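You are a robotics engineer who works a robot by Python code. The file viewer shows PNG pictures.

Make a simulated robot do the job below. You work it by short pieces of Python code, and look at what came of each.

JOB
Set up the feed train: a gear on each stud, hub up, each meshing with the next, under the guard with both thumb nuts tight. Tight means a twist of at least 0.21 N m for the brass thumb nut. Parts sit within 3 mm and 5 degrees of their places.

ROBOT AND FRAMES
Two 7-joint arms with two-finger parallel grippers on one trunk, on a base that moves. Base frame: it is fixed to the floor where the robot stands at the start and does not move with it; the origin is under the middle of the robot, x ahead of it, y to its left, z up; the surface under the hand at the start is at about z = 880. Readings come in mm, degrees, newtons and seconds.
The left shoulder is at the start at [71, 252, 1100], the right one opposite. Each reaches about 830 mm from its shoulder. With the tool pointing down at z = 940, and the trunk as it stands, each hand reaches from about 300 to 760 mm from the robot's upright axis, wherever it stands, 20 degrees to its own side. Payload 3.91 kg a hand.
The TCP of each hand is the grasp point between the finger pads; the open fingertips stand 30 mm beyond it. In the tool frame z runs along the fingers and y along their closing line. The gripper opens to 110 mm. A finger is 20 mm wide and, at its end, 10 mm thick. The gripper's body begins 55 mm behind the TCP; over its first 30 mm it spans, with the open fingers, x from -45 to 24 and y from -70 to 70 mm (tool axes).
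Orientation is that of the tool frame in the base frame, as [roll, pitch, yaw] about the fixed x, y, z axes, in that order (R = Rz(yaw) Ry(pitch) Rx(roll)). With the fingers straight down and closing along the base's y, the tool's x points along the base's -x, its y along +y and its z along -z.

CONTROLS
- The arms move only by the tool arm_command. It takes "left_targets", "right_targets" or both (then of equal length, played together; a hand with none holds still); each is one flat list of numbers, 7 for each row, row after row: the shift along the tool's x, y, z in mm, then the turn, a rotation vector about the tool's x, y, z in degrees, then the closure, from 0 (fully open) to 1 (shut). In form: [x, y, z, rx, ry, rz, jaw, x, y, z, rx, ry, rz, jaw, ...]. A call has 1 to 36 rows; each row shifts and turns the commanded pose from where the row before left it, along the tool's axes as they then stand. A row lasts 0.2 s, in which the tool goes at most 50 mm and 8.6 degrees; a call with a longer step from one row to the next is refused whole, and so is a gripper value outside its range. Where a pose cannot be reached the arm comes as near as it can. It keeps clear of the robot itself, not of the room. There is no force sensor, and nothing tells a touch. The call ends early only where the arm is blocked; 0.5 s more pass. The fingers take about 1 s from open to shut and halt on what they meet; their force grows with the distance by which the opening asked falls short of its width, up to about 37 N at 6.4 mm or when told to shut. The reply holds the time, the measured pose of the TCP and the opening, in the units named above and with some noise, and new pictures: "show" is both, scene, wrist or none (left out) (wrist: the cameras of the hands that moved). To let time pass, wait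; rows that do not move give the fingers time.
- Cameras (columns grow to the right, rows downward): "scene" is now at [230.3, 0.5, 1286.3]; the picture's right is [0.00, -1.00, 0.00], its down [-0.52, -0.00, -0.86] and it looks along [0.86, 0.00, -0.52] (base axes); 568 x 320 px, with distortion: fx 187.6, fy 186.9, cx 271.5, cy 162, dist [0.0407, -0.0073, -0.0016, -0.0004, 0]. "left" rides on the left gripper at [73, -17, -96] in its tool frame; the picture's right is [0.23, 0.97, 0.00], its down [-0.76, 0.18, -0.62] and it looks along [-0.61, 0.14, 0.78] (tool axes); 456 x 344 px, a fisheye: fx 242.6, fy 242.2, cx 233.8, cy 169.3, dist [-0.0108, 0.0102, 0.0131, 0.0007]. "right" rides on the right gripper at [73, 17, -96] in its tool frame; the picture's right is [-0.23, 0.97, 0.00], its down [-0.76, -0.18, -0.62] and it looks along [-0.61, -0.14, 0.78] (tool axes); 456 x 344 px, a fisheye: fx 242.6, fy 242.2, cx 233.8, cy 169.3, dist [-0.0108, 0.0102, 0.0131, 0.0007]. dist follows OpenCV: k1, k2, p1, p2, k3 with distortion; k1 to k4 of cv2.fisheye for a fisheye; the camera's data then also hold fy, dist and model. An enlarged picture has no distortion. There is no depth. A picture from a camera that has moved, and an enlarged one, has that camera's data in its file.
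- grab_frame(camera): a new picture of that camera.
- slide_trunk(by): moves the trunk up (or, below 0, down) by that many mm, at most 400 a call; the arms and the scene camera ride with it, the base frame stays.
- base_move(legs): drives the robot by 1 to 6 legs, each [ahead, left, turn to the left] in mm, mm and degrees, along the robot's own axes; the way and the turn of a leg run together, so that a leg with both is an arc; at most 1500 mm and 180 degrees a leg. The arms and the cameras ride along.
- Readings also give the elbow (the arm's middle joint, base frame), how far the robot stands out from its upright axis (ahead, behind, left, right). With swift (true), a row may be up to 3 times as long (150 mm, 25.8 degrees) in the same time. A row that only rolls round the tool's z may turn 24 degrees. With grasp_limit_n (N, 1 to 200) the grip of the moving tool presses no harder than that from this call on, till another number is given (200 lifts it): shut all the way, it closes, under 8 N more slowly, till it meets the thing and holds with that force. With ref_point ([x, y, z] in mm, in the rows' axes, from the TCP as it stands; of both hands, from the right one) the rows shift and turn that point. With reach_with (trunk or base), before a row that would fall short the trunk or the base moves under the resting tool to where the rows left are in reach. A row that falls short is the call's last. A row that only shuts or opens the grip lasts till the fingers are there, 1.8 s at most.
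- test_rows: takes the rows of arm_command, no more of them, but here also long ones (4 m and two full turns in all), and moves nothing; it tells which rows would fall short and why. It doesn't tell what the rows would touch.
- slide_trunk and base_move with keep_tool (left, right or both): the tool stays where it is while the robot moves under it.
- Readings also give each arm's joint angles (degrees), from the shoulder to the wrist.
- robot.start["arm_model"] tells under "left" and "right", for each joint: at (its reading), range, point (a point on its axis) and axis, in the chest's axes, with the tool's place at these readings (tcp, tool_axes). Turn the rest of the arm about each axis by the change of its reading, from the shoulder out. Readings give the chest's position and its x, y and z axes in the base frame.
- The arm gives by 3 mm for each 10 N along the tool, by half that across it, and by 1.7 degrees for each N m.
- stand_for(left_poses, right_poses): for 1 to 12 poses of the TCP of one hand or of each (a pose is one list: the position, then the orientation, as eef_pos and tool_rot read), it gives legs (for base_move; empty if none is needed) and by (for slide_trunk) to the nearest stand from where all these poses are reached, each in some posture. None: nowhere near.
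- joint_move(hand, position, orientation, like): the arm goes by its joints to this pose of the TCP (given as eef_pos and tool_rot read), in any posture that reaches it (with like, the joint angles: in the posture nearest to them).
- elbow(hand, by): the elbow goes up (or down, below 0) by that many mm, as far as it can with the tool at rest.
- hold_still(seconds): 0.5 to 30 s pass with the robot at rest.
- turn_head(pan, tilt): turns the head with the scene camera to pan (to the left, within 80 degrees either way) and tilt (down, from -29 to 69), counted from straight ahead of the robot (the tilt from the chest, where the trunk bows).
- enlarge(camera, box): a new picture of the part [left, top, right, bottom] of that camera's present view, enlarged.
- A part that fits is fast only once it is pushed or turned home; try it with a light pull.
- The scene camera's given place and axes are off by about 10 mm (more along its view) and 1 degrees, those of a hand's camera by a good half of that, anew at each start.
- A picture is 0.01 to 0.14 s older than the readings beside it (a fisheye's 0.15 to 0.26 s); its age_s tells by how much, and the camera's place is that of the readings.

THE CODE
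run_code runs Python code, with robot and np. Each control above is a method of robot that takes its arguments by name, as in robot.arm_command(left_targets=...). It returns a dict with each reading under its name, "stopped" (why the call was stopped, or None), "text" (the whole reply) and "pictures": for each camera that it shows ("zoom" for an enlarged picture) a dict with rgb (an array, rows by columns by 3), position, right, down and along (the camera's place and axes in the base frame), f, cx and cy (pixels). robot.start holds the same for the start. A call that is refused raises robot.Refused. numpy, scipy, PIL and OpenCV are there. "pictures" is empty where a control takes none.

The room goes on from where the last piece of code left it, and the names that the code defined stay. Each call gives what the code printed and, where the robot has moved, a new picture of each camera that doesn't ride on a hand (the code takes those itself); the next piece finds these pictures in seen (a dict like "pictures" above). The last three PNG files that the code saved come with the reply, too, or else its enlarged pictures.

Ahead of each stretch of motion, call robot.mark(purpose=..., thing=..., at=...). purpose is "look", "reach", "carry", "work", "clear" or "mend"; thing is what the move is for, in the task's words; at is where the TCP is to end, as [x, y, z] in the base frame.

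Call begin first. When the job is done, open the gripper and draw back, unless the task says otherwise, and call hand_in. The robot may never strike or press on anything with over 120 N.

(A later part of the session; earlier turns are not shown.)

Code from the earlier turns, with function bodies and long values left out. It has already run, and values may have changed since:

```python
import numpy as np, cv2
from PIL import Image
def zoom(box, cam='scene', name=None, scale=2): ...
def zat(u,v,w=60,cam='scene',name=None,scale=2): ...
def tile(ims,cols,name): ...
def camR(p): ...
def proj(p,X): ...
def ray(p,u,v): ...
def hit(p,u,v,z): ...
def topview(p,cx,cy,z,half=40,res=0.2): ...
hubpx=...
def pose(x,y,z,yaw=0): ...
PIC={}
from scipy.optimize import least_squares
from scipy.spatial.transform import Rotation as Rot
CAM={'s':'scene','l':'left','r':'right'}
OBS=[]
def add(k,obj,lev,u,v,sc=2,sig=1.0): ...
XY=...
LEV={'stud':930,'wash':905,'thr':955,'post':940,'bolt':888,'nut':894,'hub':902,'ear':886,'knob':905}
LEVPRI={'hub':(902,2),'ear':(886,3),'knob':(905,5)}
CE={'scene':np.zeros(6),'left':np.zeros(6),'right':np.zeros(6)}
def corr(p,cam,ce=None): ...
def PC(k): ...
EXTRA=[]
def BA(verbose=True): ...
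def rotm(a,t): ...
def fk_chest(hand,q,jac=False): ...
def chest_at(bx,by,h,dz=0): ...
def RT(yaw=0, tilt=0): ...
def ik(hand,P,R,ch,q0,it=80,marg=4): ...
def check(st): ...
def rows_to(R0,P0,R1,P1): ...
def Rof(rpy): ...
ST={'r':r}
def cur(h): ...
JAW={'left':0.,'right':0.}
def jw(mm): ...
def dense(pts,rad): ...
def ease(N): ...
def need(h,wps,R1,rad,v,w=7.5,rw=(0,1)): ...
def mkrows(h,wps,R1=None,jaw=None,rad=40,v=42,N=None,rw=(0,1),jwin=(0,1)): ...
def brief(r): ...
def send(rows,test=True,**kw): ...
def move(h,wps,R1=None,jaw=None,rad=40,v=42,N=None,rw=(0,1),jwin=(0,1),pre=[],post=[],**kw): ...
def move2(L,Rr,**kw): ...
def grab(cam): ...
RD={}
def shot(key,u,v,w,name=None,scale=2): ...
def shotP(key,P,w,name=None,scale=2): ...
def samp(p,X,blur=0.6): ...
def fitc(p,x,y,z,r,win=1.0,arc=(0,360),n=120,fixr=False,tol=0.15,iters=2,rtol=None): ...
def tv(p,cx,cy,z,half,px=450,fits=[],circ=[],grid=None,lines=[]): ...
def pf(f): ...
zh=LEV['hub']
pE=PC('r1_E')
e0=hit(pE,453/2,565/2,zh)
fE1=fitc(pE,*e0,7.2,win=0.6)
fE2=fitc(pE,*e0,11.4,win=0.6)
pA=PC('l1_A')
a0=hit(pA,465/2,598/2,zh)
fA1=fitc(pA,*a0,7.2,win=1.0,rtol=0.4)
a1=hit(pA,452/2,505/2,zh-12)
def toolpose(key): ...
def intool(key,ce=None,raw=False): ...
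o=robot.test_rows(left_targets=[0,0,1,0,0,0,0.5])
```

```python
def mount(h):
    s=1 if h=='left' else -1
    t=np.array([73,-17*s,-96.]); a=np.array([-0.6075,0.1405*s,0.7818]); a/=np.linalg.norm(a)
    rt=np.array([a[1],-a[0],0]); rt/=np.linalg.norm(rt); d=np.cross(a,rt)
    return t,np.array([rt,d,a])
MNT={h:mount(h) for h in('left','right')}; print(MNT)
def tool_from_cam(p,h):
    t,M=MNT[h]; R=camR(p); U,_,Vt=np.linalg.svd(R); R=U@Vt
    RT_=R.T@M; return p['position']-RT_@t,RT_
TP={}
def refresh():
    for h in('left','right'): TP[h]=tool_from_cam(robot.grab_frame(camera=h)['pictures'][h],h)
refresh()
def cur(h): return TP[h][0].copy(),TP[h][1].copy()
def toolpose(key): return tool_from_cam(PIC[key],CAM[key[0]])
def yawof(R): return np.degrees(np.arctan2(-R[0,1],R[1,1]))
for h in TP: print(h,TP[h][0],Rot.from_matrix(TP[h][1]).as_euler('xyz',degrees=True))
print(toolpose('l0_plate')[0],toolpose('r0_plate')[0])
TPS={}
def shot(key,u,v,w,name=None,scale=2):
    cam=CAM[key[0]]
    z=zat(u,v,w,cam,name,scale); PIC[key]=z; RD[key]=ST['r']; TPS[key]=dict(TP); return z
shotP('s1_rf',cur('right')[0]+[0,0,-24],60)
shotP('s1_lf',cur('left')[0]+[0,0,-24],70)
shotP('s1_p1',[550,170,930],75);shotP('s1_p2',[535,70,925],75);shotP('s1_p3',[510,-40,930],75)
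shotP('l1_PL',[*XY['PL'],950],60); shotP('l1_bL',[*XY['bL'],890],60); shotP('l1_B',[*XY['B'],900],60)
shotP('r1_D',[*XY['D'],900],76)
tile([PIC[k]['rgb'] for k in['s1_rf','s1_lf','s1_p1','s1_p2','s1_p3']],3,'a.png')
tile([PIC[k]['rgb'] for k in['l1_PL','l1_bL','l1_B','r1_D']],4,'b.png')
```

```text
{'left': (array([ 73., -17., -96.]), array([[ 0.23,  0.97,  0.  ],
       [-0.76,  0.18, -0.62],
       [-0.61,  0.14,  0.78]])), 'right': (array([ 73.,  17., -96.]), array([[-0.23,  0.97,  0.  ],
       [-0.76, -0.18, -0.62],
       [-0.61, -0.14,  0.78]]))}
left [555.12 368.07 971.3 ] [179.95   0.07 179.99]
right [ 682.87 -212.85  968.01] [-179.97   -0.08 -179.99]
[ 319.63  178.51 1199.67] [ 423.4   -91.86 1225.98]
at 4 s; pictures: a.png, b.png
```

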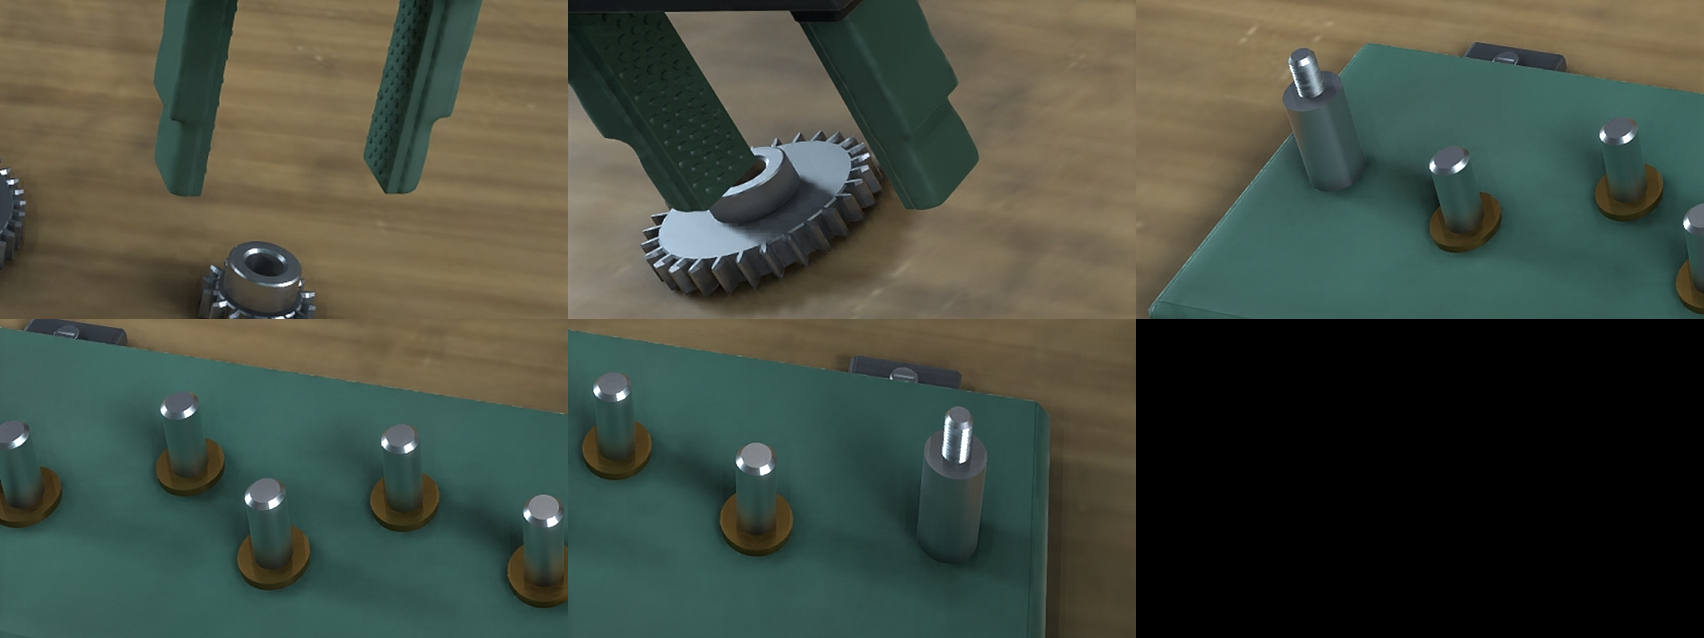

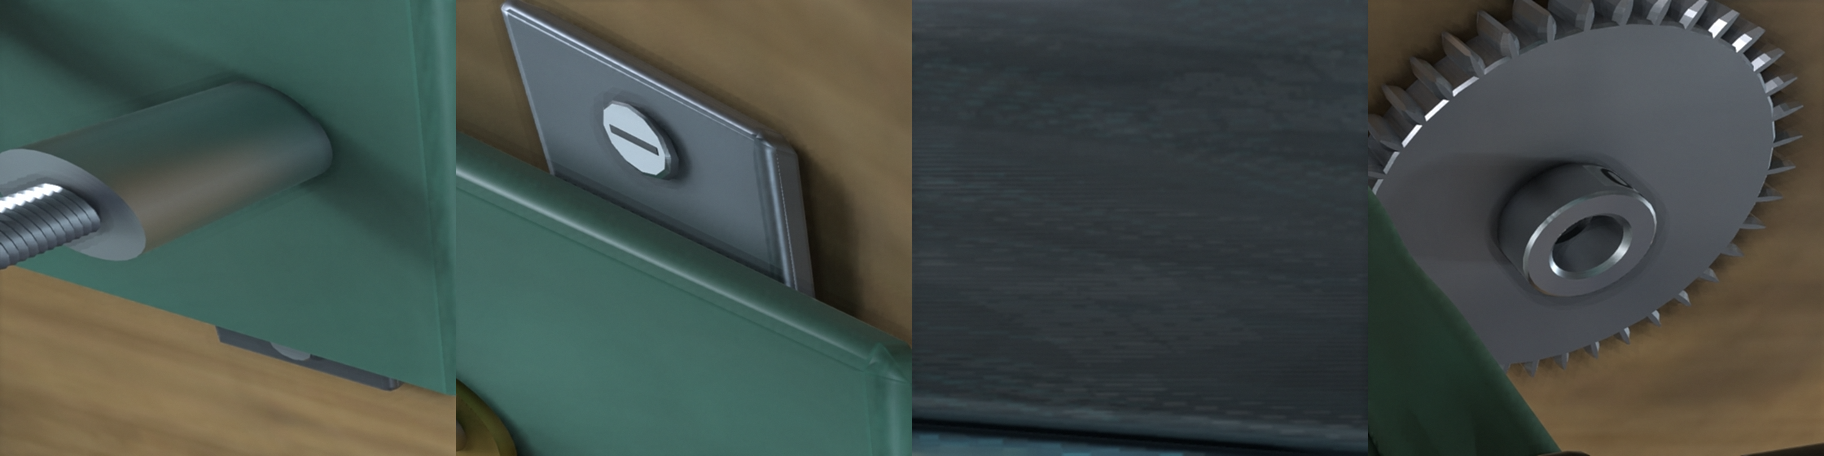

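```python
RAD={'hub':7.35,'stud':4.0,'wash':11.0,'post':9.0,'thr':3.0,'nut':14.2,'bolt':5.0,'ear':14.0,'knob':10.0}
COBS=[]; FOBS=[]; PAR={'fa':10.0,'fd':2.2}
for k in list(RAD): PAR['r_'+k]=RAD[k]
def circ(key,obj,lev,r=None,win=1.0,start=None,sig=0.6,arc=(0,360),keep=True,rtol=None):
    p=PC(key); z=LEV[lev]; x,y=XY[obj] if start is None else hit(p,start[0],start[1],z)[:2]
    mmpx=np.linalg.norm(np.r_[x,y,z]-p['position'])/p['f']
    f=fitc(p,x,y,z,r or PAR['r_'+lev],win=win,arc=arc,tol=max(0.1,0.5*mmpx),rtol=rtol)
    u,v=proj(p,[f['x'],f['y'],z])
    if keep:
        OBS[:]=[o for o in OBS if o[:3]!=(key,obj,lev)]; COBS[:]=[o for o in COBS if o[:3]!=(key,obj,lev)]
        OBS.append((key,obj,lev,u,v,sig)); COBS.append((key,obj,lev,f['r']/(p['position'][2]-z),max(0.05,0.5*mmpx)))
    print(key,obj,lev,pf(f),'d',np.round([f['x']-XY[obj][0],f['y']-XY[obj][1]],2))
    f['im']=tv(p,f['x'],f['y'],z,f['r']*1.6,220,[f]); return f
def addf(key,h,sx,sy,w,u,v,sc=2,sig=1.0): FOBS.append((key,h,sx,sy,w,(u+.5)/sc-.5,(v+.5)/sc-.5,sig))
addf('r1_f','right',1,-1,56,190,476);addf('r1_f','right',-1,-1,56,250,612);addf('r1_f','right',1,1,56,706,360)
addf('l1_f','left',1,-1,56,206,357);addf('l1_f','left',1,1,56,700,462);addf('l1_f','left',-1,1,56,646,591)
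addf('s1_rf','right',1,1,56,410,391);addf('s1_rf','right',1,-1,56,779,387);addf('s1_rf','right',-1,-1,56,735,317)
addf('s1_A','left',1,1,56,432,338);addf('s1_A','left',-1,1,56,527,236);addf('s1_A','left',1,-1,56,823,334)
TPS['s1_A']=TPS['r1_f']=TPS['l1_f']=dict(TP)
NOISE={}
def BA(verbose=True,show=None):
    ok=list(XY); lk=list(LEV); ck=list(CE); pk=list(PAR)
    x0=np.r_[np.ravel([XY[k] for k in ok]),[LEV[k] for k in lk],np.ravel([CE[k] for k in ck]),[PAR[k] for k in pk]]
    def unpack(x):
        xy={k:x[2*i:2*i+2] for i,k in enumerate(ok)}; n=2*len(ok)
        lv={k:x[n+i] for i,k in enumerate(lk)}; n+=len(lk)
        ce={k:x[n+6*i:n+6*i+6] for i,k in enumerate(ck)}; n+=6*len(ck)
        return xy,lv,ce,{k:x[n+i] for i,k in enumerate(pk)}
    memo={}
    def getc(k,ce):
        c=CAM[k[0]]; kk=(k,ce[c].tobytes())
        if kk not in memo: memo[kk]=corr(PIC[k],c,ce)
        return memo[kk]
    def pj(p,X):
        if 'dist' in p: return proj(p,X)
        d=X-p['position']; zc=d@p['along']; return np.array([p['f']*(d@p['right'])/zc+p['cx'],p['f']*(d@p['down'])/zc+p['cy']])
    x00=x0.copy()
    def res(x,lab=None):
        if len(memo)>3000: memo.clear()
        xy,lv,ce,pa=unpack(x); out=[]
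        def put(l,v):
            v=list(np.atleast_1d(v)); out.extend(v)
            if lab is not None: lab.append((l,np.round(v,1)))
        for k,o,l,u,v,s in OBS: put((k,o,l),(pj(getc(k,ce),np.r_[xy[o],lv[l]])-[u,v])/s)
        for k,o,l,q,s in COBS: put((k,o,l,'r'),(q*(getc(k,ce)['position'][2]-lv[l])-pa['r_'+l])/s)
        for k,h,sx,sy,w,u,v,s in FOBS:
            P,R=TPS[k][h]; put((k,h,sx,sy),(pj(getc(k,ce),P+R@[sx*pa['fa'],sy*(w/2+pa['fd']),30])-[u,v])/s)
        for k in ck:
            sg=(8,1) if k=='scene' else (4,0.5)
            put(k,np.r_[ce[k][:3]/sg[0],ce[k][3:]/sg[1]])
        for k,(m,s) in LEVPRI.items(): put(k,(lv[k]-m)/s)
        put('fa',(pa['fa']-10)/0.5)
        for f in EXTRA: put('extra',f(xy,lv,ce))
        out.extend((x-x00)/200); return np.array(out)
    s=least_squares(res,x0,loss='soft_l1',f_scale=2,max_nfev=25)
    xy,lv,ce,pa=unpack(s.x); XY.update(xy); LEV.update(lv); CE.update(ce); PAR.update(pa)
    sd=np.sqrt(np.diag(np.linalg.pinv(s.jac.T@s.jac))); sxy,slv,sce,spa=unpack(sd)
    if verbose:
        lab=[]; res(s.x,lab); print('rms',np.sqrt(np.mean(s.fun**2)),'big',[(l,v) for l,v in lab if np.abs(v).max()>2.5])
        print('; '.join('%s %s±%.1f'%(k,np.round(XY[k],2),sxy[k].max()) for k in ok if show is None or k in show))
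        print('; '.join('%s %.2f±%.1f'%(k,LEV[k],slv[k]) for k in lk)); print('; '.join('%s %.2f'%(k,PAR[k]) for k in pk))
        for k in ck: print(k,CE[k].round(2),sce[k].round(2))
XY['A0']=XY['A']; OBS[:]=[(k,'A0' if o=='A' else o,l,u,v,s) for k,o,l,u,v,s in OBS]; XY['A']=np.array([579.9,415.4])
F=[]
F.append(circ('r1_E','E','hub',start=(226,282),win=0.6)); F.append(circ('l1_A','A','hub',win=0.8,arc=(170,350)))
F.append(circ('r1_D','D','hub',start=(1590-1368,246),win=0.8))
F.append(circ('s1_rf','E','hub',start=(264,262),win=0.8))
for k in 'BCDEF': F.append(circ('s0_'+k,k,'hub',start=hubpx[k],win=0.9))
F.append(circ('s0_A','A0','hub',start=hubpx['A'],win=0.9))
for k in ('N1','N2'): F.append(circ('s0_'+k,k,'nut',start=hubpx[k],win=1.2))
for key,o,st in [('s1_p1','S1',(1449-1136,157)),('s1_p1','S2',(1618-1136,128)),('s1_p2','S2',(179,402-319)),('s1_p2','S3',(264,490-319)),('s1_p2','S4',(399,435-319)),('s1_p2','S5',(543,506-319)),('s1_p3','S4',(612-568,383-319)),('s1_p3','S5',(756-568,455-319))]:
    F.append(circ(key,o,'stud',start=st,win=0.7))
F.append(circ('s1_p1','PL','post',start=(1312-1136,89),win=1.2));F.append(circ('s1_p3','PR','post',start=(955-568,454-319),win=1.2))
F.append(circ('l1_PL','PL','post',start=(60,205),win=1.5))
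tile([f['im'] for f in F],8,'a.png')
```

```text
r1_E E hub x 680.36 y -212.00 r 7.41 frac 0.99 d [-1.31  0.47]
l1_A A hub x 579.91 y 415.31 r 7.24 frac 0.80 d [ 0.01 -0.09]
r1_D D hub x 737.06 y -98.62 r 7.26 frac 0.75 d [0.47 3.03]
s1_rf E hub x 682.60 y -213.08 r 7.19 frac 0.86 d [ 0.94 -0.62]
s0_B B hub x 852.46 y 381.53 r 7.24 frac 0.81 d [ 0.41 -0.25]
s0_C C hub x 751.57 y 136.16 r 7.27 frac 0.88 d [1.   0.21]
s0_D D hub x 736.76 y -101.73 r 6.91 frac 0.38 d [ 0.17 -0.07]
s0_E E hub x 682.52 y -213.14 r 7.20 frac 0.88 d [ 0.85 -0.67]
s0_F F hub x 596.04 y -190.52 r 7.20 frac 0.84 d [0.28 0.21]
s0_A A0 hub x 555.27 y 365.65 r 7.12 frac 0.91 d [0.   0.03]
s0_N1 N1 nut x 844.60 y 545.43 r 14.78 frac 0.76 d [-0.13  0.23]
s0_N2 N2 nut x 749.13 y 44.96 r 14.38 frac 0.82 d [0.34 0.12]
s1_p1 S1 stud x 545.08 y 157.40 r 4.55 frac 0.91 d [1.41 0.27]
s1_p1 S2 stud x 556.75 y 105.88 r 4.45 frac 0.93 d [1.25 0.11]
s1_p2 S2 stud x 556.80 y 105.85 r 4.49 frac 0.78 d [1.29 0.08]
s1_p2 S3 stud x 521.15 y 72.68 r 4.54 frac 0.82 d [ 1.27 -0.1 ]
s1_p2 S4 stud x 542.03 y 33.20 r 4.51 frac 0.85 d [ 1.01 -0.17]
s1_p2 S5 stud x 513.95 y -11.53 r 4.54 frac 0.89 d [ 1.13 -0.27]
s1_p3 S4 stud x 541.99 y 33.17 r 4.51 frac 0.85 d [ 0.97 -0.2 ]
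s1_p3 S5 stud x 513.92 y -11.57 r 4.58 frac 0.91 d [ 1.11 -0.32]
s1_p1 PL post x 566.52 y 207.28 r 9.02 frac 0.80 d [ 0.03 -0.27]
s1_p3 PR post x 507.30 y -69.26 r 9.12 frac 0.92 d [-0.18 -0.3 ]
l1_PL PL post x 567.22 y 198.54 r 9.45 frac 0.77 d [ 0.72 -9.01]
at 4 s; pictures: a.png
```

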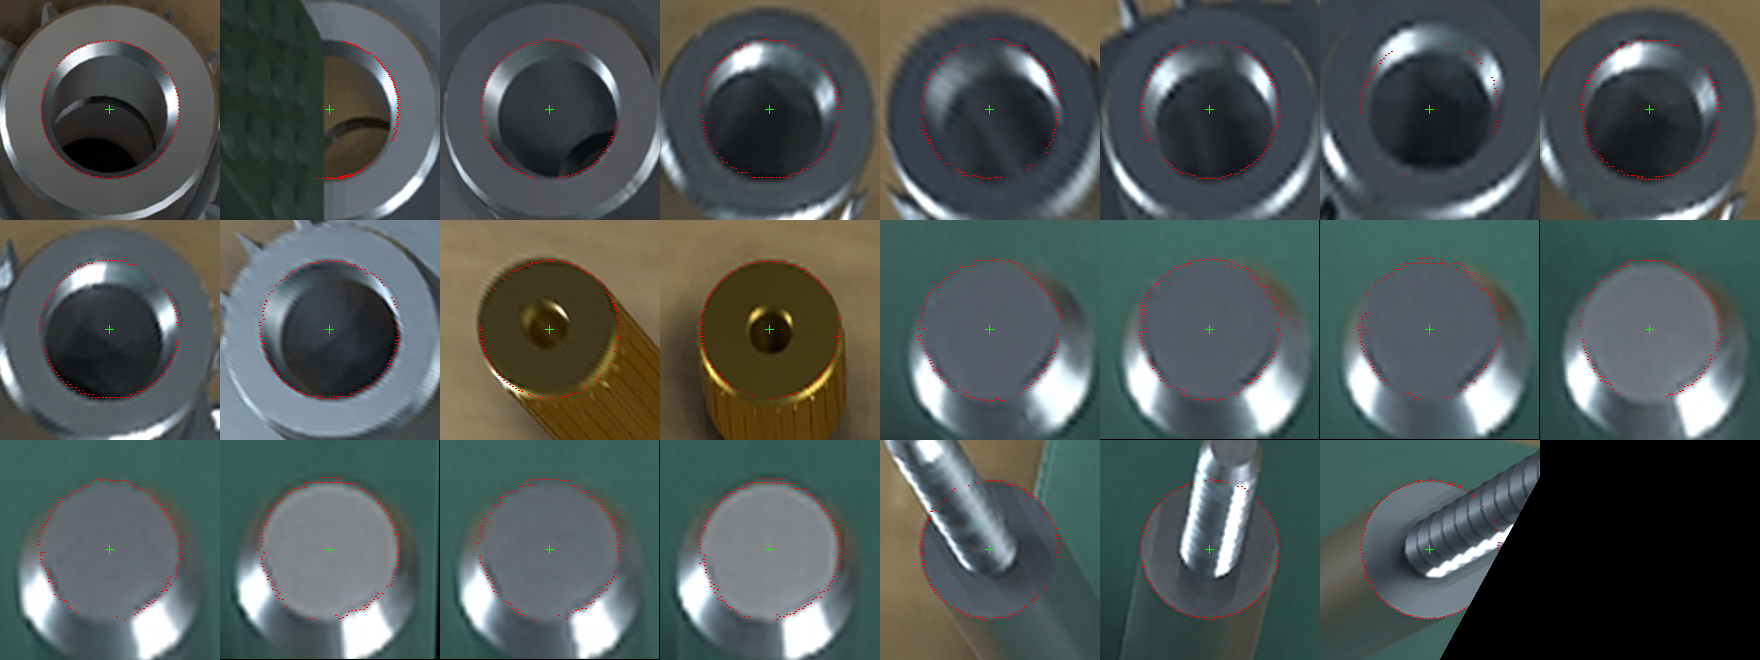

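```python
f=circ('s0_D','D','hub',start=(hubpx['D'][0],hubpx['D'][1]-2),win=1.3,rtol=0.3)
add('l1_bL','bL','bolt',180,138,sc=1,sig=1.5)
OBS[:]=[(k,o,l,u,v,(s*1.5 if k in('s0_plate',) else s)) for k,o,l,u,v,s in OBS]
LEVPRI['hub']=(902,3)
import time; t=time.time(); BA(); print(time.time()-t)
S=np.array([XY['S%d'%i] for i in range(1,6)]); print(np.linalg.norm(np.diff(S,axis=0),axis=1), np.linalg.norm(XY['PL']-XY['PR']),np.linalg.norm(XY['GL']-XY['GR']))
```

```text
s0_D D hub x 738.25 y -102.13 r 7.14 frac 0.81 d [ 1.66 -0.47]
rms 0.6503934255699878 big [(('r1_f', 'right', 1, 1), array([-4. ,  0.6])), (('s1_A', 'left', 1, 1), array([-3.3,  0.1])), ('right', array([-0.2,  1.1,  3.1,  0.8, -0.1,  0.6]))]
S1 [548.   154.49]±0.8; S2 [559.52 103.58]±0.8; S3 [524.21  70.96]±0.8; S4 [544.8   31.84]±0.8; S5 [516.93 -12.33]±0.8; PL [569.77 203.85]±0.5; PR [510.34 -69.41]±0.6; bL [493.48 200.35]±0.5; bR [443.17 -34.13]±0.8; GL [1010.96  462.68]±6.5; GR [953.9  188.47]±5.9; GK [987.02 327.64]±11.1; A [584.43 411.28]±0.4; B [854.31 376.06]±1.2; C [754.07 133.36]±0.6; D [ 740.26 -103.08]±0.4; E [ 684.68 -213.32]±0.3; F [ 599.21 -190.53]±0.5; N1 [845.2  536.87]±3.3; N2 [749.97  42.77]±2.7; A0 [560.41 362.13]±0.6
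stud 936.97±0.9; wash 909.64±1.0; thr 960.13±0.8; post 944.65±0.5; bolt 891.85±0.7; nut 893.58±2.0; hub 901.27±0.5; ear 885.28±3.0; knob 904.02±5.0
fa 9.63; fd 0.70; r_hub 7.14; r_stud 4.48; r_wash 11.00; r_post 8.98; r_thr 3.00; r_nut 14.41; r_bolt 5.00; r_ear 14.00; r_knob 10.00
scene [8.07 4.58 6.26 0.97 0.53 0.74] [1.24 1.17 0.41 0.13 0.1  0.04]
left [-0.35 -1.09  7.35 -0.07  0.49  0.27] [0.28 0.22 0.73 0.05 0.08 0.09]
right [-0.94  4.26 12.5   0.39 -0.03  0.29] [0.36 0.31 0.63 0.1  0.09 0.1 ]
6.767554998397827
[52.19 48.08 44.2  52.23] 279.65206979607046 280.08501135066354
at 4 s; pictures: none, as the robot has not moved
```

```python
import inspect
_s=None
def zmatch(p,f,xy):
    # height at which circle f (fitted at f['z']) is centred on xy
    c=p['position']; d=np.array([f['x'],f['y']])-c[:2]; t=(np.asarray(xy)-c[:2])@d/(d@d)
    return c[2]+(f['z']-c[2])*t, f['r']*t, np.linalg.norm(c[:2]+d*t-xy)
pA=PC('l1_A'); a1=hit(pA,452/2,505/2,889.3); print(a1)
fA2=fitc(pA,*a1,24.3,win=1.5); print(pf(fA2),zmatch(pA,fA2,XY['A']))
pD=PC('r1_D'); fD2=fitc(pD,*XY['D'],889.3,36.6,win=1.5); print(pf(fD2),zmatch(pD,fD2,XY['D']))
def phase(p,x,y,z,N,r0=None,r1=None,arc=(0,360),ret=False):
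    pass
pE=PC('r1_E')
def teeth(x,y,z,N,ph,col=(255,0,0)):
    return [((x+(N-2)*np.cos(a),y+(N-2)*np.sin(a),z),(x+(N+2)*np.cos(a),y+(N+2)*np.sin(a),z),col) for a in np.radians(ph+np.arange(N)*360/N)]
tile([tv(pE,*XY['E'],889.3,25,800,circ=[(*XY['E'],889.3,18),(*XY['E'],879.3,18),(*XY['E'],889.3,12)],grid=5),tv(pA,*XY['A'],889.3,38,800,[fA2],circ=[(*XY['A'],889.3,30),(*XY['A'],879.3,30),(*XY['A'],889.3,12)],grid=5)],2,'a.png')
```

```text
[582.17 411.38 889.3 ]
Traceback (most recent call last):
  File "code21", line 9, in <module>
    fA2=fitc(pA,*a1,24.3,win=1.5); print(pf(fA2),zmatch(pA,fA2,XY['A']))
  File "code14", line 27, in fitc
    _,c,rr=best
    ^^^^^^
ValueError: not enough values to unpack (expected 3, got 2)
at 4 s; pictures: none, as the robot has not moved
```

```python
fA2=fitc(pA,*XY['A'],889.3,25.2,win=1.5); print(pf(fA2),zmatch(pA,fA2,XY['A']))
try:
    pD=PC('r1_D'); fD2=fitc(pD,*XY['D'],889.3,37.2,win=1.5); print(pf(fD2),zmatch(pD,fD2,XY['D']))
except Exception as e: print(e)
pE=PC('r1_E')
def teeth(x,y,z,N,ph,col=(255,0,0)):
    return [((x+(N-2)*np.cos(a),y+(N-2)*np.sin(a),z),(x+(N+2)*np.cos(a),y+(N+2)*np.sin(a),z),col) for a in np.radians(ph+np.arange(N)*360/N)]
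tile([tv(pE,*XY['E'],889.3,25,800,circ=[(*XY['E'],889.3,18),(*XY['E'],879.3,18),(*XY['E'],889.3,12)],grid=5),tv(pA,*XY['A'],889.3,38,800,[fA2],circ=[(*XY['A'],889.3,30),(*XY['A'],879.3,30),(*XY['A'],889.3,12)],grid=5)],2,'a.png')
```

```text
x 584.23 y 411.56 r 25.75 frac 0.80 (np.float64(889.2573570935415), np.float64(25.757963104106988), np.float64(0.33527187776236095))
x 740.23 y -103.25 r 37.36 frac 0.78 (np.float64(889.1510972466739), np.float64(37.395272436396844), np.float64(0.10933187418175604))
at 4 s; pictures: a.png
```

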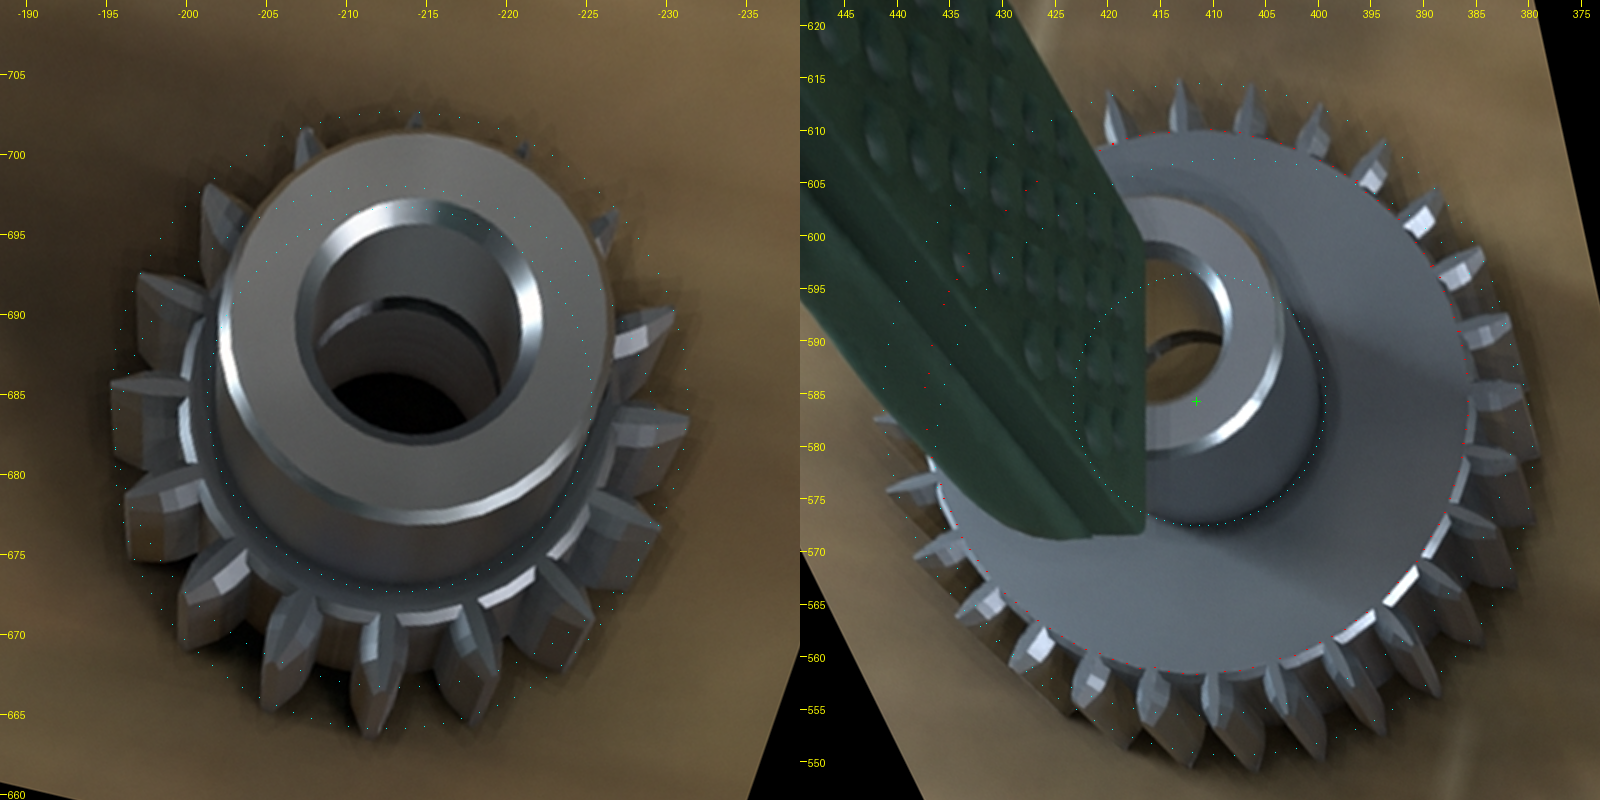

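```python
def send(rows,test=True,**kw):
    a={h+'_targets':[float(x) for row in rw for x in row] for h,rw in rows.items()}
    if test:
        t=robot.test_rows(**a)['text']
        if 'every row is in reach' not in t: print('TEST:',t); return None
    r=robot.arm_command(**a,**kw); ST['r']=r
    for h,rw in rows.items(): JAW[h]=rw[-1][6]
    refresh(); brief(r); return r
def eul(R):
    return np.degrees(Rot.from_matrix(R@RT(0).T).as_euler('xyz'))
def brief(r):
    for h in('left','right'): print(h,'cam-tcp',TP[h][0],eul(TP[h][1]),'| read',r[h+'_eef_pos'],'w',r[h+'_width'],'q',r[h+'_joint angles'])
    print('t',r['time'],'stopped',r['stopped'],{k:v for k,v in r.items() if k not in robot.start},'chest',r['chest position'])
robot.mark(purpose='reach',thing='hubs of the 16-tooth and 28-tooth gears',at=[*XY['E'],922])
r=move2(dict(wps=[[*XY['A'],952],[*XY['A'],922.3]],R1=RT(0),jaw=jw(40),rad=20,v=22,jwin=(0.3,1)),dict(wps=[[*XY['E'],922.3]],R1=RT(0),jaw=jw(40),v=22))
shotP('l2_A',[*XY['A'],895],130,'a.png'); shotP('r2_E',[*XY['E'],895],130,'b.png')
f1=circ('l2_A','A','hub',win=1.5,rtol=0.4); f2=circ('r2_E','E','hub',win=1.5,rtol=0.4)
shotP('s2_E',[*XY['E'],900],50,'c.png');
```

```text
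left cam-tcp [583.57 409.06 933.51] [ 0.96 -0.71  0.36] | read [585.5, 409.1, 933.9] w 40.4 q [124.6, 53.8, -93.9, 77.5, 91.7, -90.5, 23.9]
right cam-tcp [ 683.93 -213.53  924.27] [ 0.16 -0.09 -0.08] | read [682.5, -211.3, 924.1] w 40.0 q [123.6, 17.7, -97.2, 44.9, -83.0, 88.3, -153.2]
t 6.9 stopped None {"left joints allow a turn about the tool's z of": [190.0, -150.0], "right joints allow a turn about the tool's z of": [330.0, -20.0]} chest [52.1, -1.4, 1110.7]
l2_A A hub x 585.27 y 410.49 r 7.24 frac 0.43 d [ 0.83 -0.79]
r2_E E hub x 685.31 y -213.93 r 7.26 frac 0.99 d [ 0.63 -0.62]
at 7 s; pictures: scene, a.png, b.png, c.png
```

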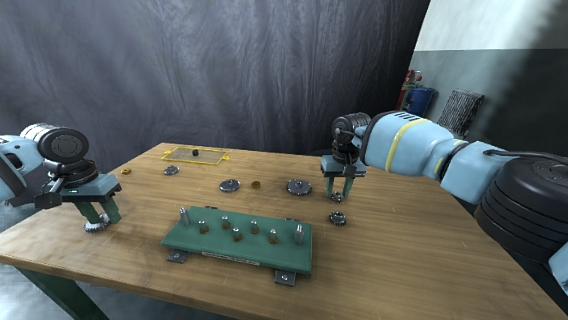

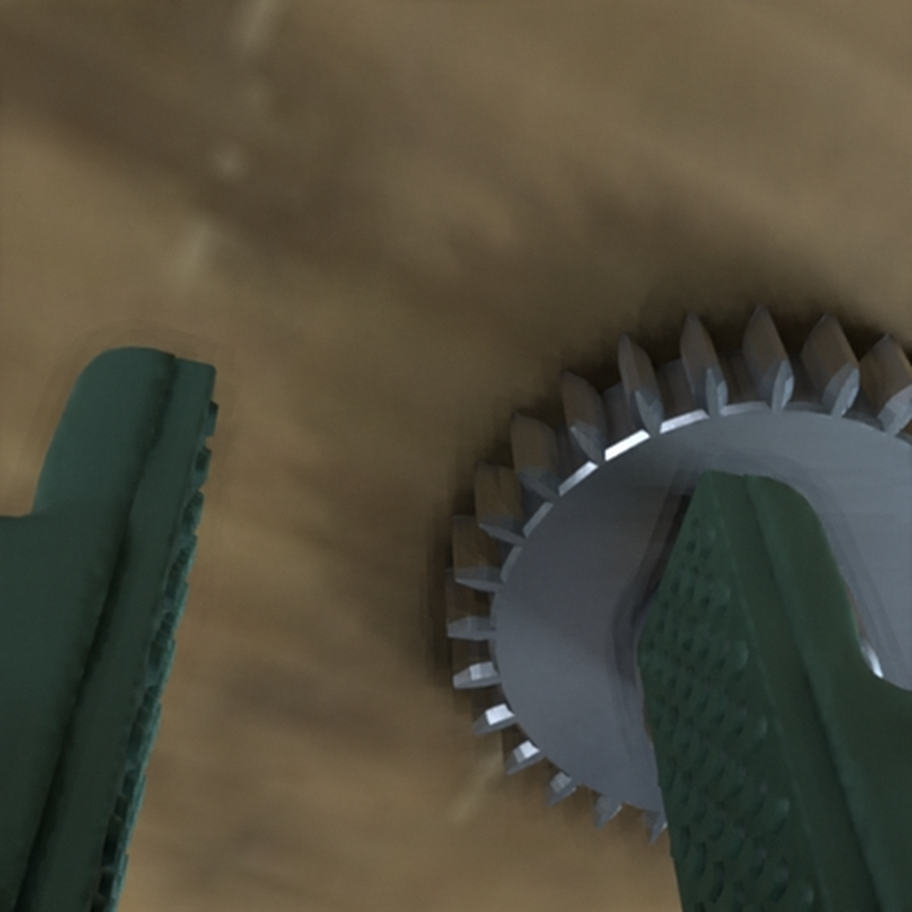

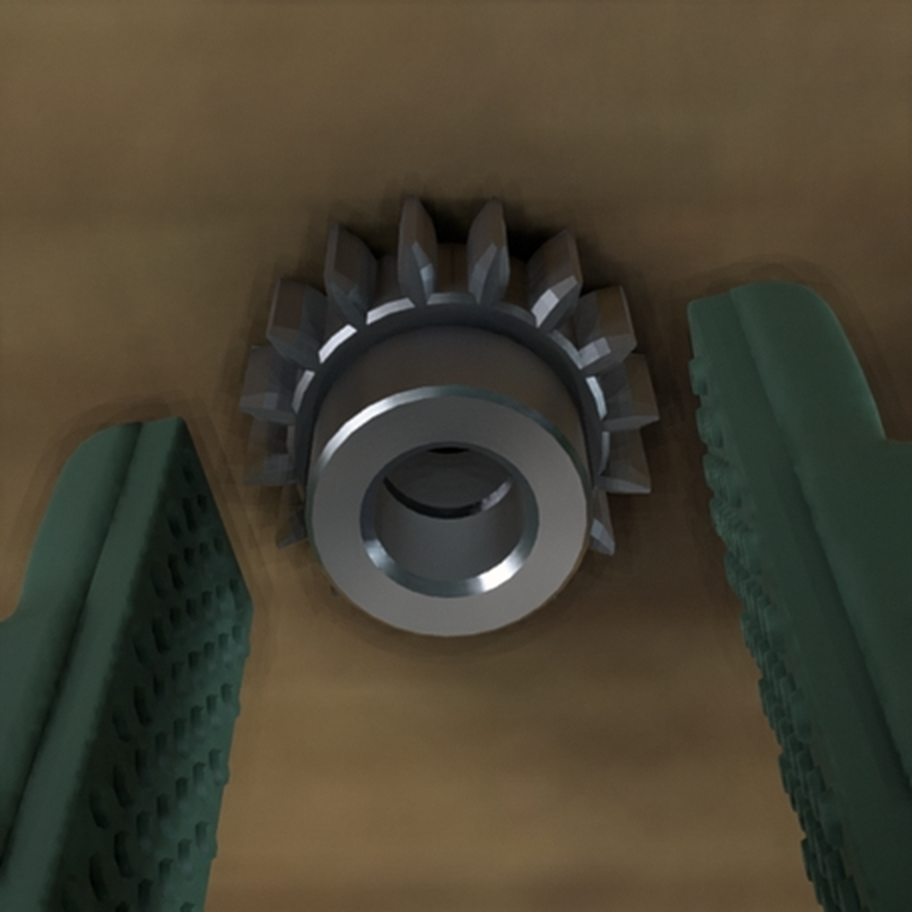

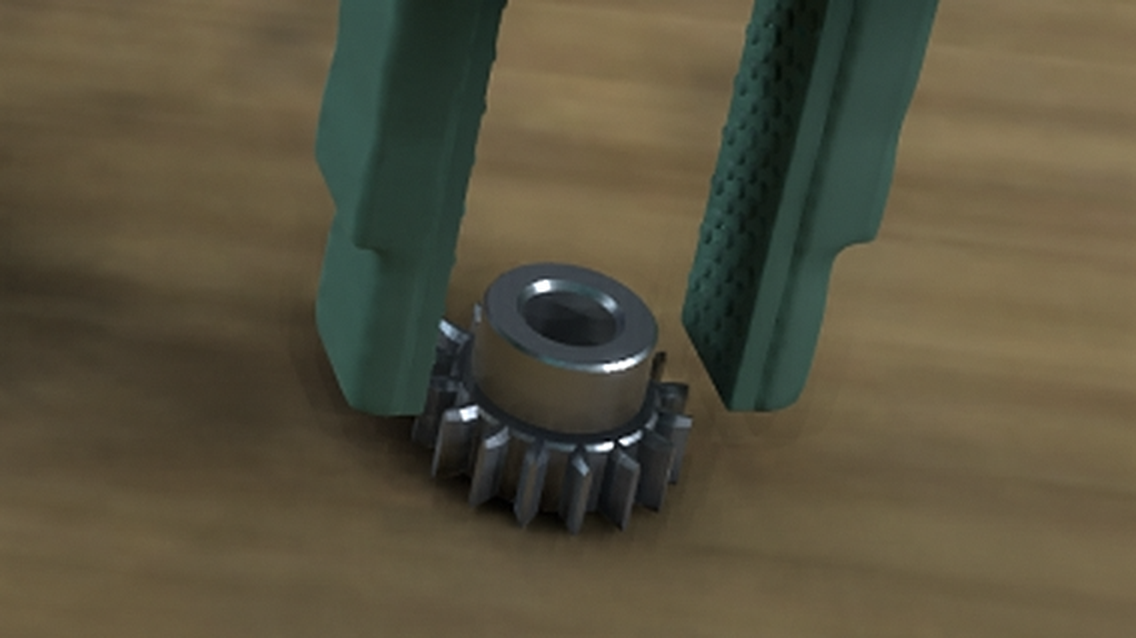

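```python
OBS[:]=[o for o in OBS if o[0]!='l2_A']; COBS[:]=[o for o in COBS if o[0]!='l2_A']
shot('l2_A2',285,150,130,'a.png'); shot('s2_A',98,222,70,'b.png')
p=PC('l2_A2'); print(hit(p,228,228,889.3))
c=hit(p,228,228,889.3)
Image.fromarray(tv(p,c[0],c[1],889.3,45,900,grid=5)).save('c.png')
```

```text
[592.4  452.46 889.3 ]
at 7 s; pictures: a.png, b.png, c.png
```

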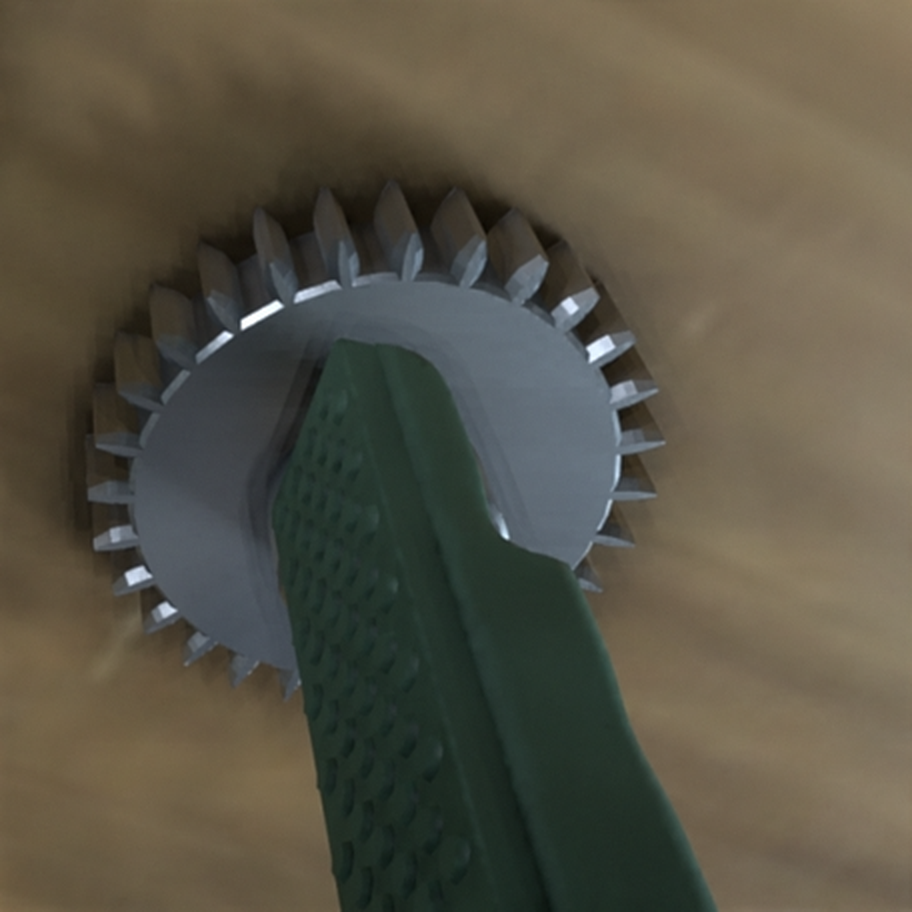

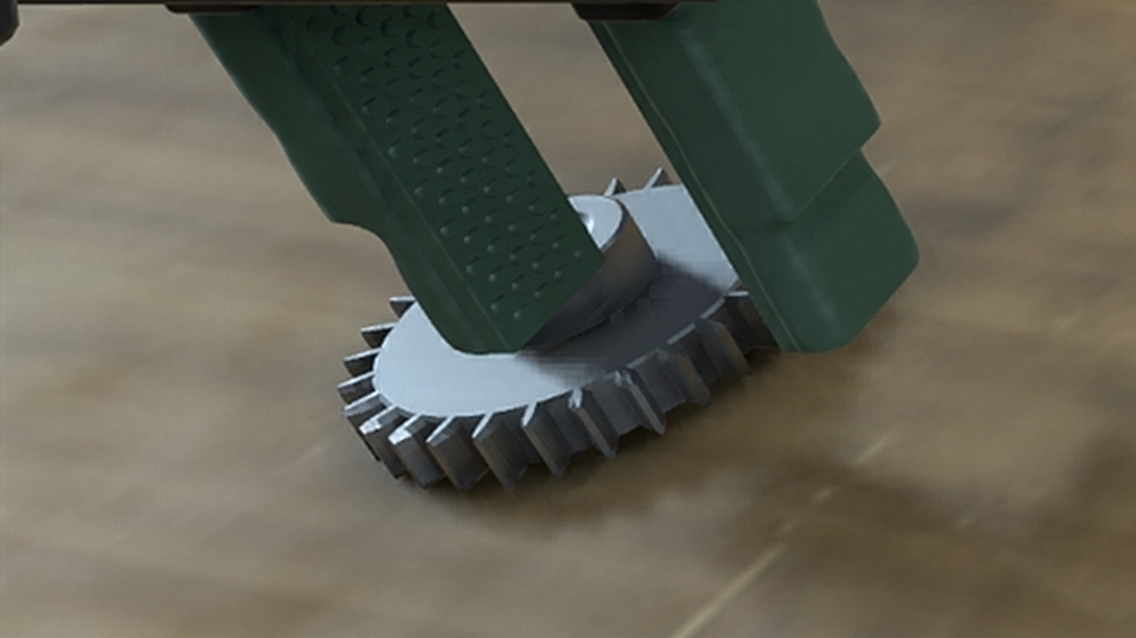

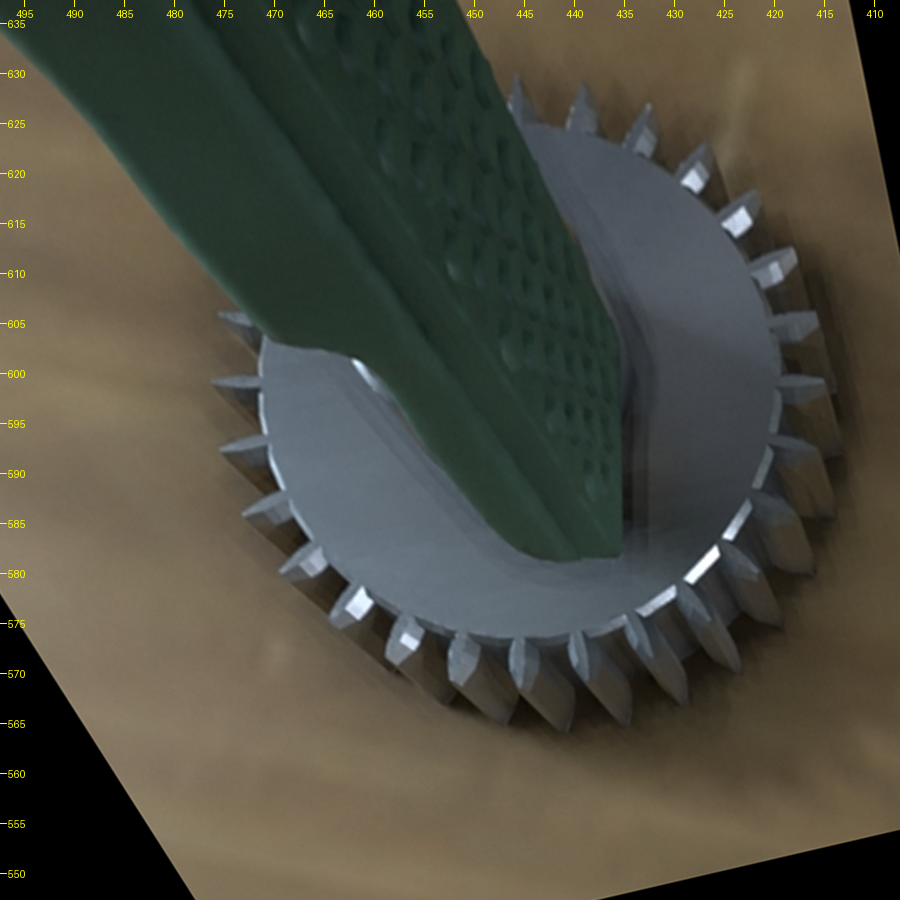

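```python
p=PC('l2_A2'); f=fitc(p,599,445.3,889.3,25.75,win=1.5); print(pf(f))
print(PIC['s2_A']['position'],PIC['s2_A']['along'])
XY['A1']=XY['A']; OBS[:]=[(k,'A1' if o=='A' else o,l,u,v,s) for k,o,l,u,v,s in OBS]; COBS[:]=[(k,'A1' if o=='A' else o,l,q,s) for k,o,l,q,s in COBS]
XY['A']=np.array([f['x'],f['y']])
TP['left']=(np.array([*XY['A1'],922.3]),RT(0))
robot.mark(purpose='mend',thing='28-tooth gear, which has shifted',at=[*XY['A'],941])
r=move('left',[[*XY['A1'],944],[*XY['A'],941]],jaw=jw(70),rad=6,v=16,jwin=(0.3,1))
shotP('l3_A',[*XY['A'],895],150,'a.png');
```

```text
x 598.58 y 445.27 r 26.01 frac 0.66
[ 228.4   -0.5 1286.7] [ 0.86  0.   -0.52]
left cam-tcp [598.69 443.17 941.85] [0.02 0.04 0.11] | read [600.1, 443.2, 940.6] w 69.8 q [124.4, 52.8, -92.3, 68.7, 92.1, -92.3, 15.9]
right cam-tcp [ 685.41 -212.36  922.49] [0.11 0.06 0.04] | read [684.9, -210.5, 925.0] w 40.0 q [123.6, 17.5, -97.2, 44.6, -83.0, 88.3, -153.3]
t 8.2 stopped None {"left joints allow a turn about the tool's z of": [180.0, -150.0]} chest [53.5, -0.6, 1110.2]
at 8 s; pictures: scene, a.png
```

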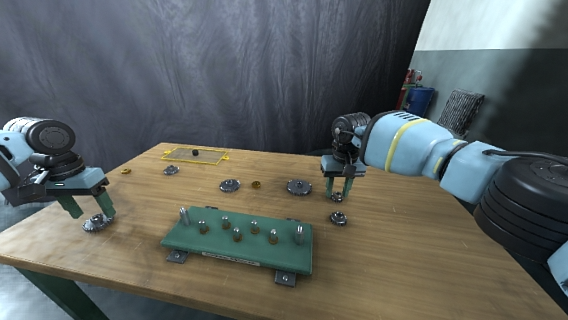

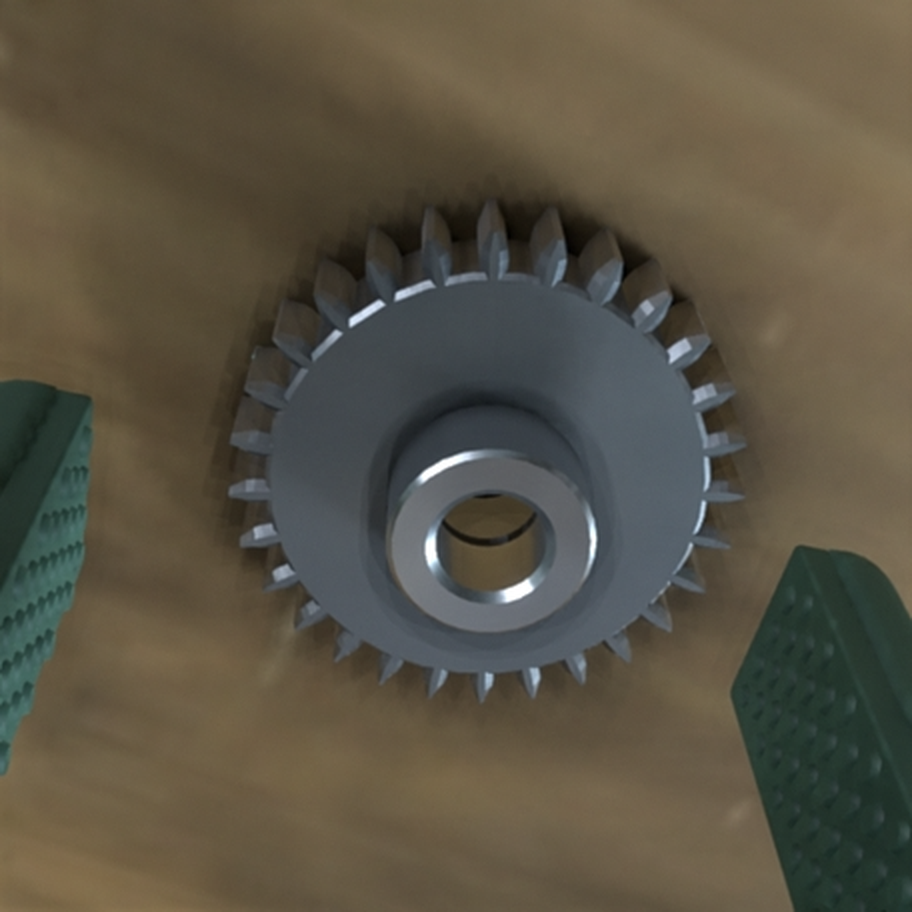

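```python
f1=circ('l3_A','A','hub',start=(246,273),win=0.8,rtol=0.4)
shotP('r3_E',[*XY['E'],895],130); f2=circ('r3_E','E','hub',win=1.5,rtol=0.4)
addf('r2_E','right',1,-1,40,181,417);addf('r2_E','right',-1,-1,40,253,607);addf('r2_E','right',1,1,40,688,300)
addf('l3_A','left',1,-1,70,93,397);addf('l3_A','left',1,1,70,798,545);addf('l3_A','left',-1,1,70,730,693)
addf('s2_E','right',1,1,40,421,414);addf('s2_E','right',1,-1,40,728,410);addf('s2_E','right',-1,-1,40,682,324)
f3=circ('s2_E','E','hub',win=1.5,rtol=0.4)
src=None
CPRI={'scene':np.array([7,7,14,1,1,1.]),'left':np.array([4,4,9,.5,.5,.5]),'right':np.array([4,4,9,.5,.5,.5])}
def BA(verbose=True,show=None):
    ok=list(XY); lk=list(LEV); ck=list(CE); pk=list(PAR)
    x0=np.r_[np.ravel([XY[k] for k in ok]),[LEV[k] for k in lk],np.ravel([CE[k] for k in ck]),[PAR[k] for k in pk]]
    def unpack(x):
        xy={k:x[2*i:2*i+2] for i,k in enumerate(ok)}; n=2*len(ok)
        lv={k:x[n+i] for i,k in enumerate(lk)}; n+=len(lk)
        ce={k:x[n+6*i:n+6*i+6] for i,k in enumerate(ck)}; n+=6*len(ck)
        return xy,lv,ce,{k:x[n+i] for i,k in enumerate(pk)}
    memo={}
    def getc(k,ce):
        c=CAM[k[0]]; kk=(k,ce[c].tobytes())
        if kk not in memo: memo[kk]=corr(PIC[k],c,ce)
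        return memo[kk]
    def pj(p,X):
        if 'dist' in p: return proj(p,X)
        d=X-p['position']; zc=d@p['along']; return np.array([p['f']*(d@p['right'])/zc+p['cx'],p['f']*(d@p['down'])/zc+p['cy']])
    x00=x0.copy()
    def res(x,lab=None):
        if len(memo)>5000: memo.clear()
        xy,lv,ce,pa=unpack(x); out=[]
        def put(l,v):
            v=list(np.atleast_1d(v)); out.extend(v)
            if lab is not None: lab.append((l,np.round(v,1)))
        for k,o,l,u,v,s in OBS:
            p=getc(k,ce); X=np.r_[xy[o],lv[l]]; s2=np.hypot(s,0.08*p['f']/np.linalg.norm(X-p['position']))
            put((k,o,l),(pj(p,X)-[u,v])/s2)
        for k,o,l,q,s in COBS: put((k,o,l,'r'),(q*(getc(k,ce)['position'][2]-lv[l])-pa['r_'+l])/s)
        for k,h,sx,sy,w,u,v,s in FOBS:
            P,R=TPS[k][h]; put((k,h,sx,sy),(pj(getc(k,ce),P+R@[sx*pa['fa']+pa[h+'x']*0,sy*(w/2+pa['fd']),pa['fz']])-[u,v])/(s*1.5))
        for k in ck: put(k,ce[k]/CPRI[k])
        for k,(m,s) in LEVPRI.items(): put(k,(lv[k]-m)/s)
        put('fa',(pa['fa']-10)/0.5); put('fz',(pa['fz']-30)/0.7)
        for f in EXTRA: put('extra',f(xy,lv,ce))
        out.extend((x-x00)/200); return np.array(out)
    s=least_squares(res,x0,loss='soft_l1',f_scale=2,max_nfev=12)
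    xy,lv,ce,pa=unpack(s.x); XY.update(xy); LEV.update(lv); CE.update(ce); PAR.update(pa)
    sd=np.sqrt(np.diag(np.linalg.pinv(s.jac.T@s.jac))); sxy,slv,sce,spa=unpack(sd)
    if verbose:
        lab=[]; res(s.x,lab); print('rms',np.sqrt(np.mean(s.fun**2)),'big',[(l,v) for l,v in lab if np.abs(v).max()>2.0])
        print('; '.join('%s %s±%.1f'%(k,np.round(XY[k],2),sxy[k].max()) for k in ok if show is None or k in show))
        print('; '.join('%s %.2f±%.1f'%(k,LEV[k],slv[k]) for k in lk)); print('; '.join('%s %.2f'%(k,PAR[k]) for k in pk))
        for k in ck: print(k,CE[k].round(2),sce[k].round(2))
PAR.update(fz=30.,leftx=0.,rightx=0.)
BA()
```

```text
l3_A A hub x 602.51 y 450.30 r 7.32 frac 0.83 d [3.93 5.04]
r3_E E hub x 684.03 y -213.90 r 7.21 frac 1.00 d [-0.65 -0.59]
s2_E E hub x 684.76 y -213.07 r 7.13 frac 0.83 d [0.08 0.25]
rms 0.7812242291882753 big [(('r2_E', 'E', 'hub'), array([ 0.6, -4.2])), (('r3_E', 'E', 'hub'), array([2.7, 4.6])), (('s1_rf', 'right', 1, 1), array([-3.4,  1.6])), (('s1_rf', 'right', 1, -1), array([-3.7,  1.6])), (('s1_rf', 'right', -1, -1), array([-3.9,  0.3])), (('s1_A', 'left', 1, 1), array([-2.8,  0.1])), (('s2_E', 'right', -1, -1), array([ 1. , -3.6]))]
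S1 [547.84 153.93]±0.8; S2 [559.47 102.97]±0.8; S3 [524.07  70.28]±0.7; S4 [544.76  31.1 ]±0.8; S5 [516.82 -13.18]±0.7; PL [569.57 203.35]±0.4; PR [510.2  -70.35]±0.6; bL [493.14 199.69]±0.6; bR [442.96 -35.01]±0.8; GL [1011.2   462.61]±6.7; GR [954.12 187.91]±6.0; GK [987.22 327.39]±11.2; A [601.48 449.95]±0.4; B [852.9  374.84]±1.3; C [752.82 132.41]±0.7; D [ 739.11 -103.84]±0.4; E [ 683.81 -213.83]±0.4; F [ 598.21 -191.17]±0.5; N1 [845.21 536.73]±3.3; N2 [750.24  42.04]±2.6; A0 [558.96 360.44]±0.6; A1 [583.31 410.62]±0.4
stud 936.98±1.1; wash 909.63±1.2; thr 960.13±1.0; post 944.76±0.9; bolt 891.74±1.0; nut 893.93±2.1; hub 902.65±0.9; ear 885.91±3.0; knob 904.36±5.0
fa 9.75; fd 1.00; r_hub 7.14; r_stud 4.49; r_wash 11.00; r_post 8.99; r_thr 3.00; r_nut 14.41; r_bolt 5.00; r_ear 14.00; r_knob 10.00; fz 30.29; leftx 0.00; rightx 0.00
scene [8.72 4.94 5.08 1.05 0.54 0.7 ] [1.29 1.29 0.58 0.12 0.1  0.04]
left [-0.16 -1.25  7.   -0.06  0.41  0.23] [0.28 0.48 0.88 0.05 0.08 0.09]
right [-0.99  4.16 11.48  0.31 -0.14  0.19] [0.25 0.52 0.85 0.1  0.08 0.1 ]
at 8 s; pictures: 100_zoom.png
```

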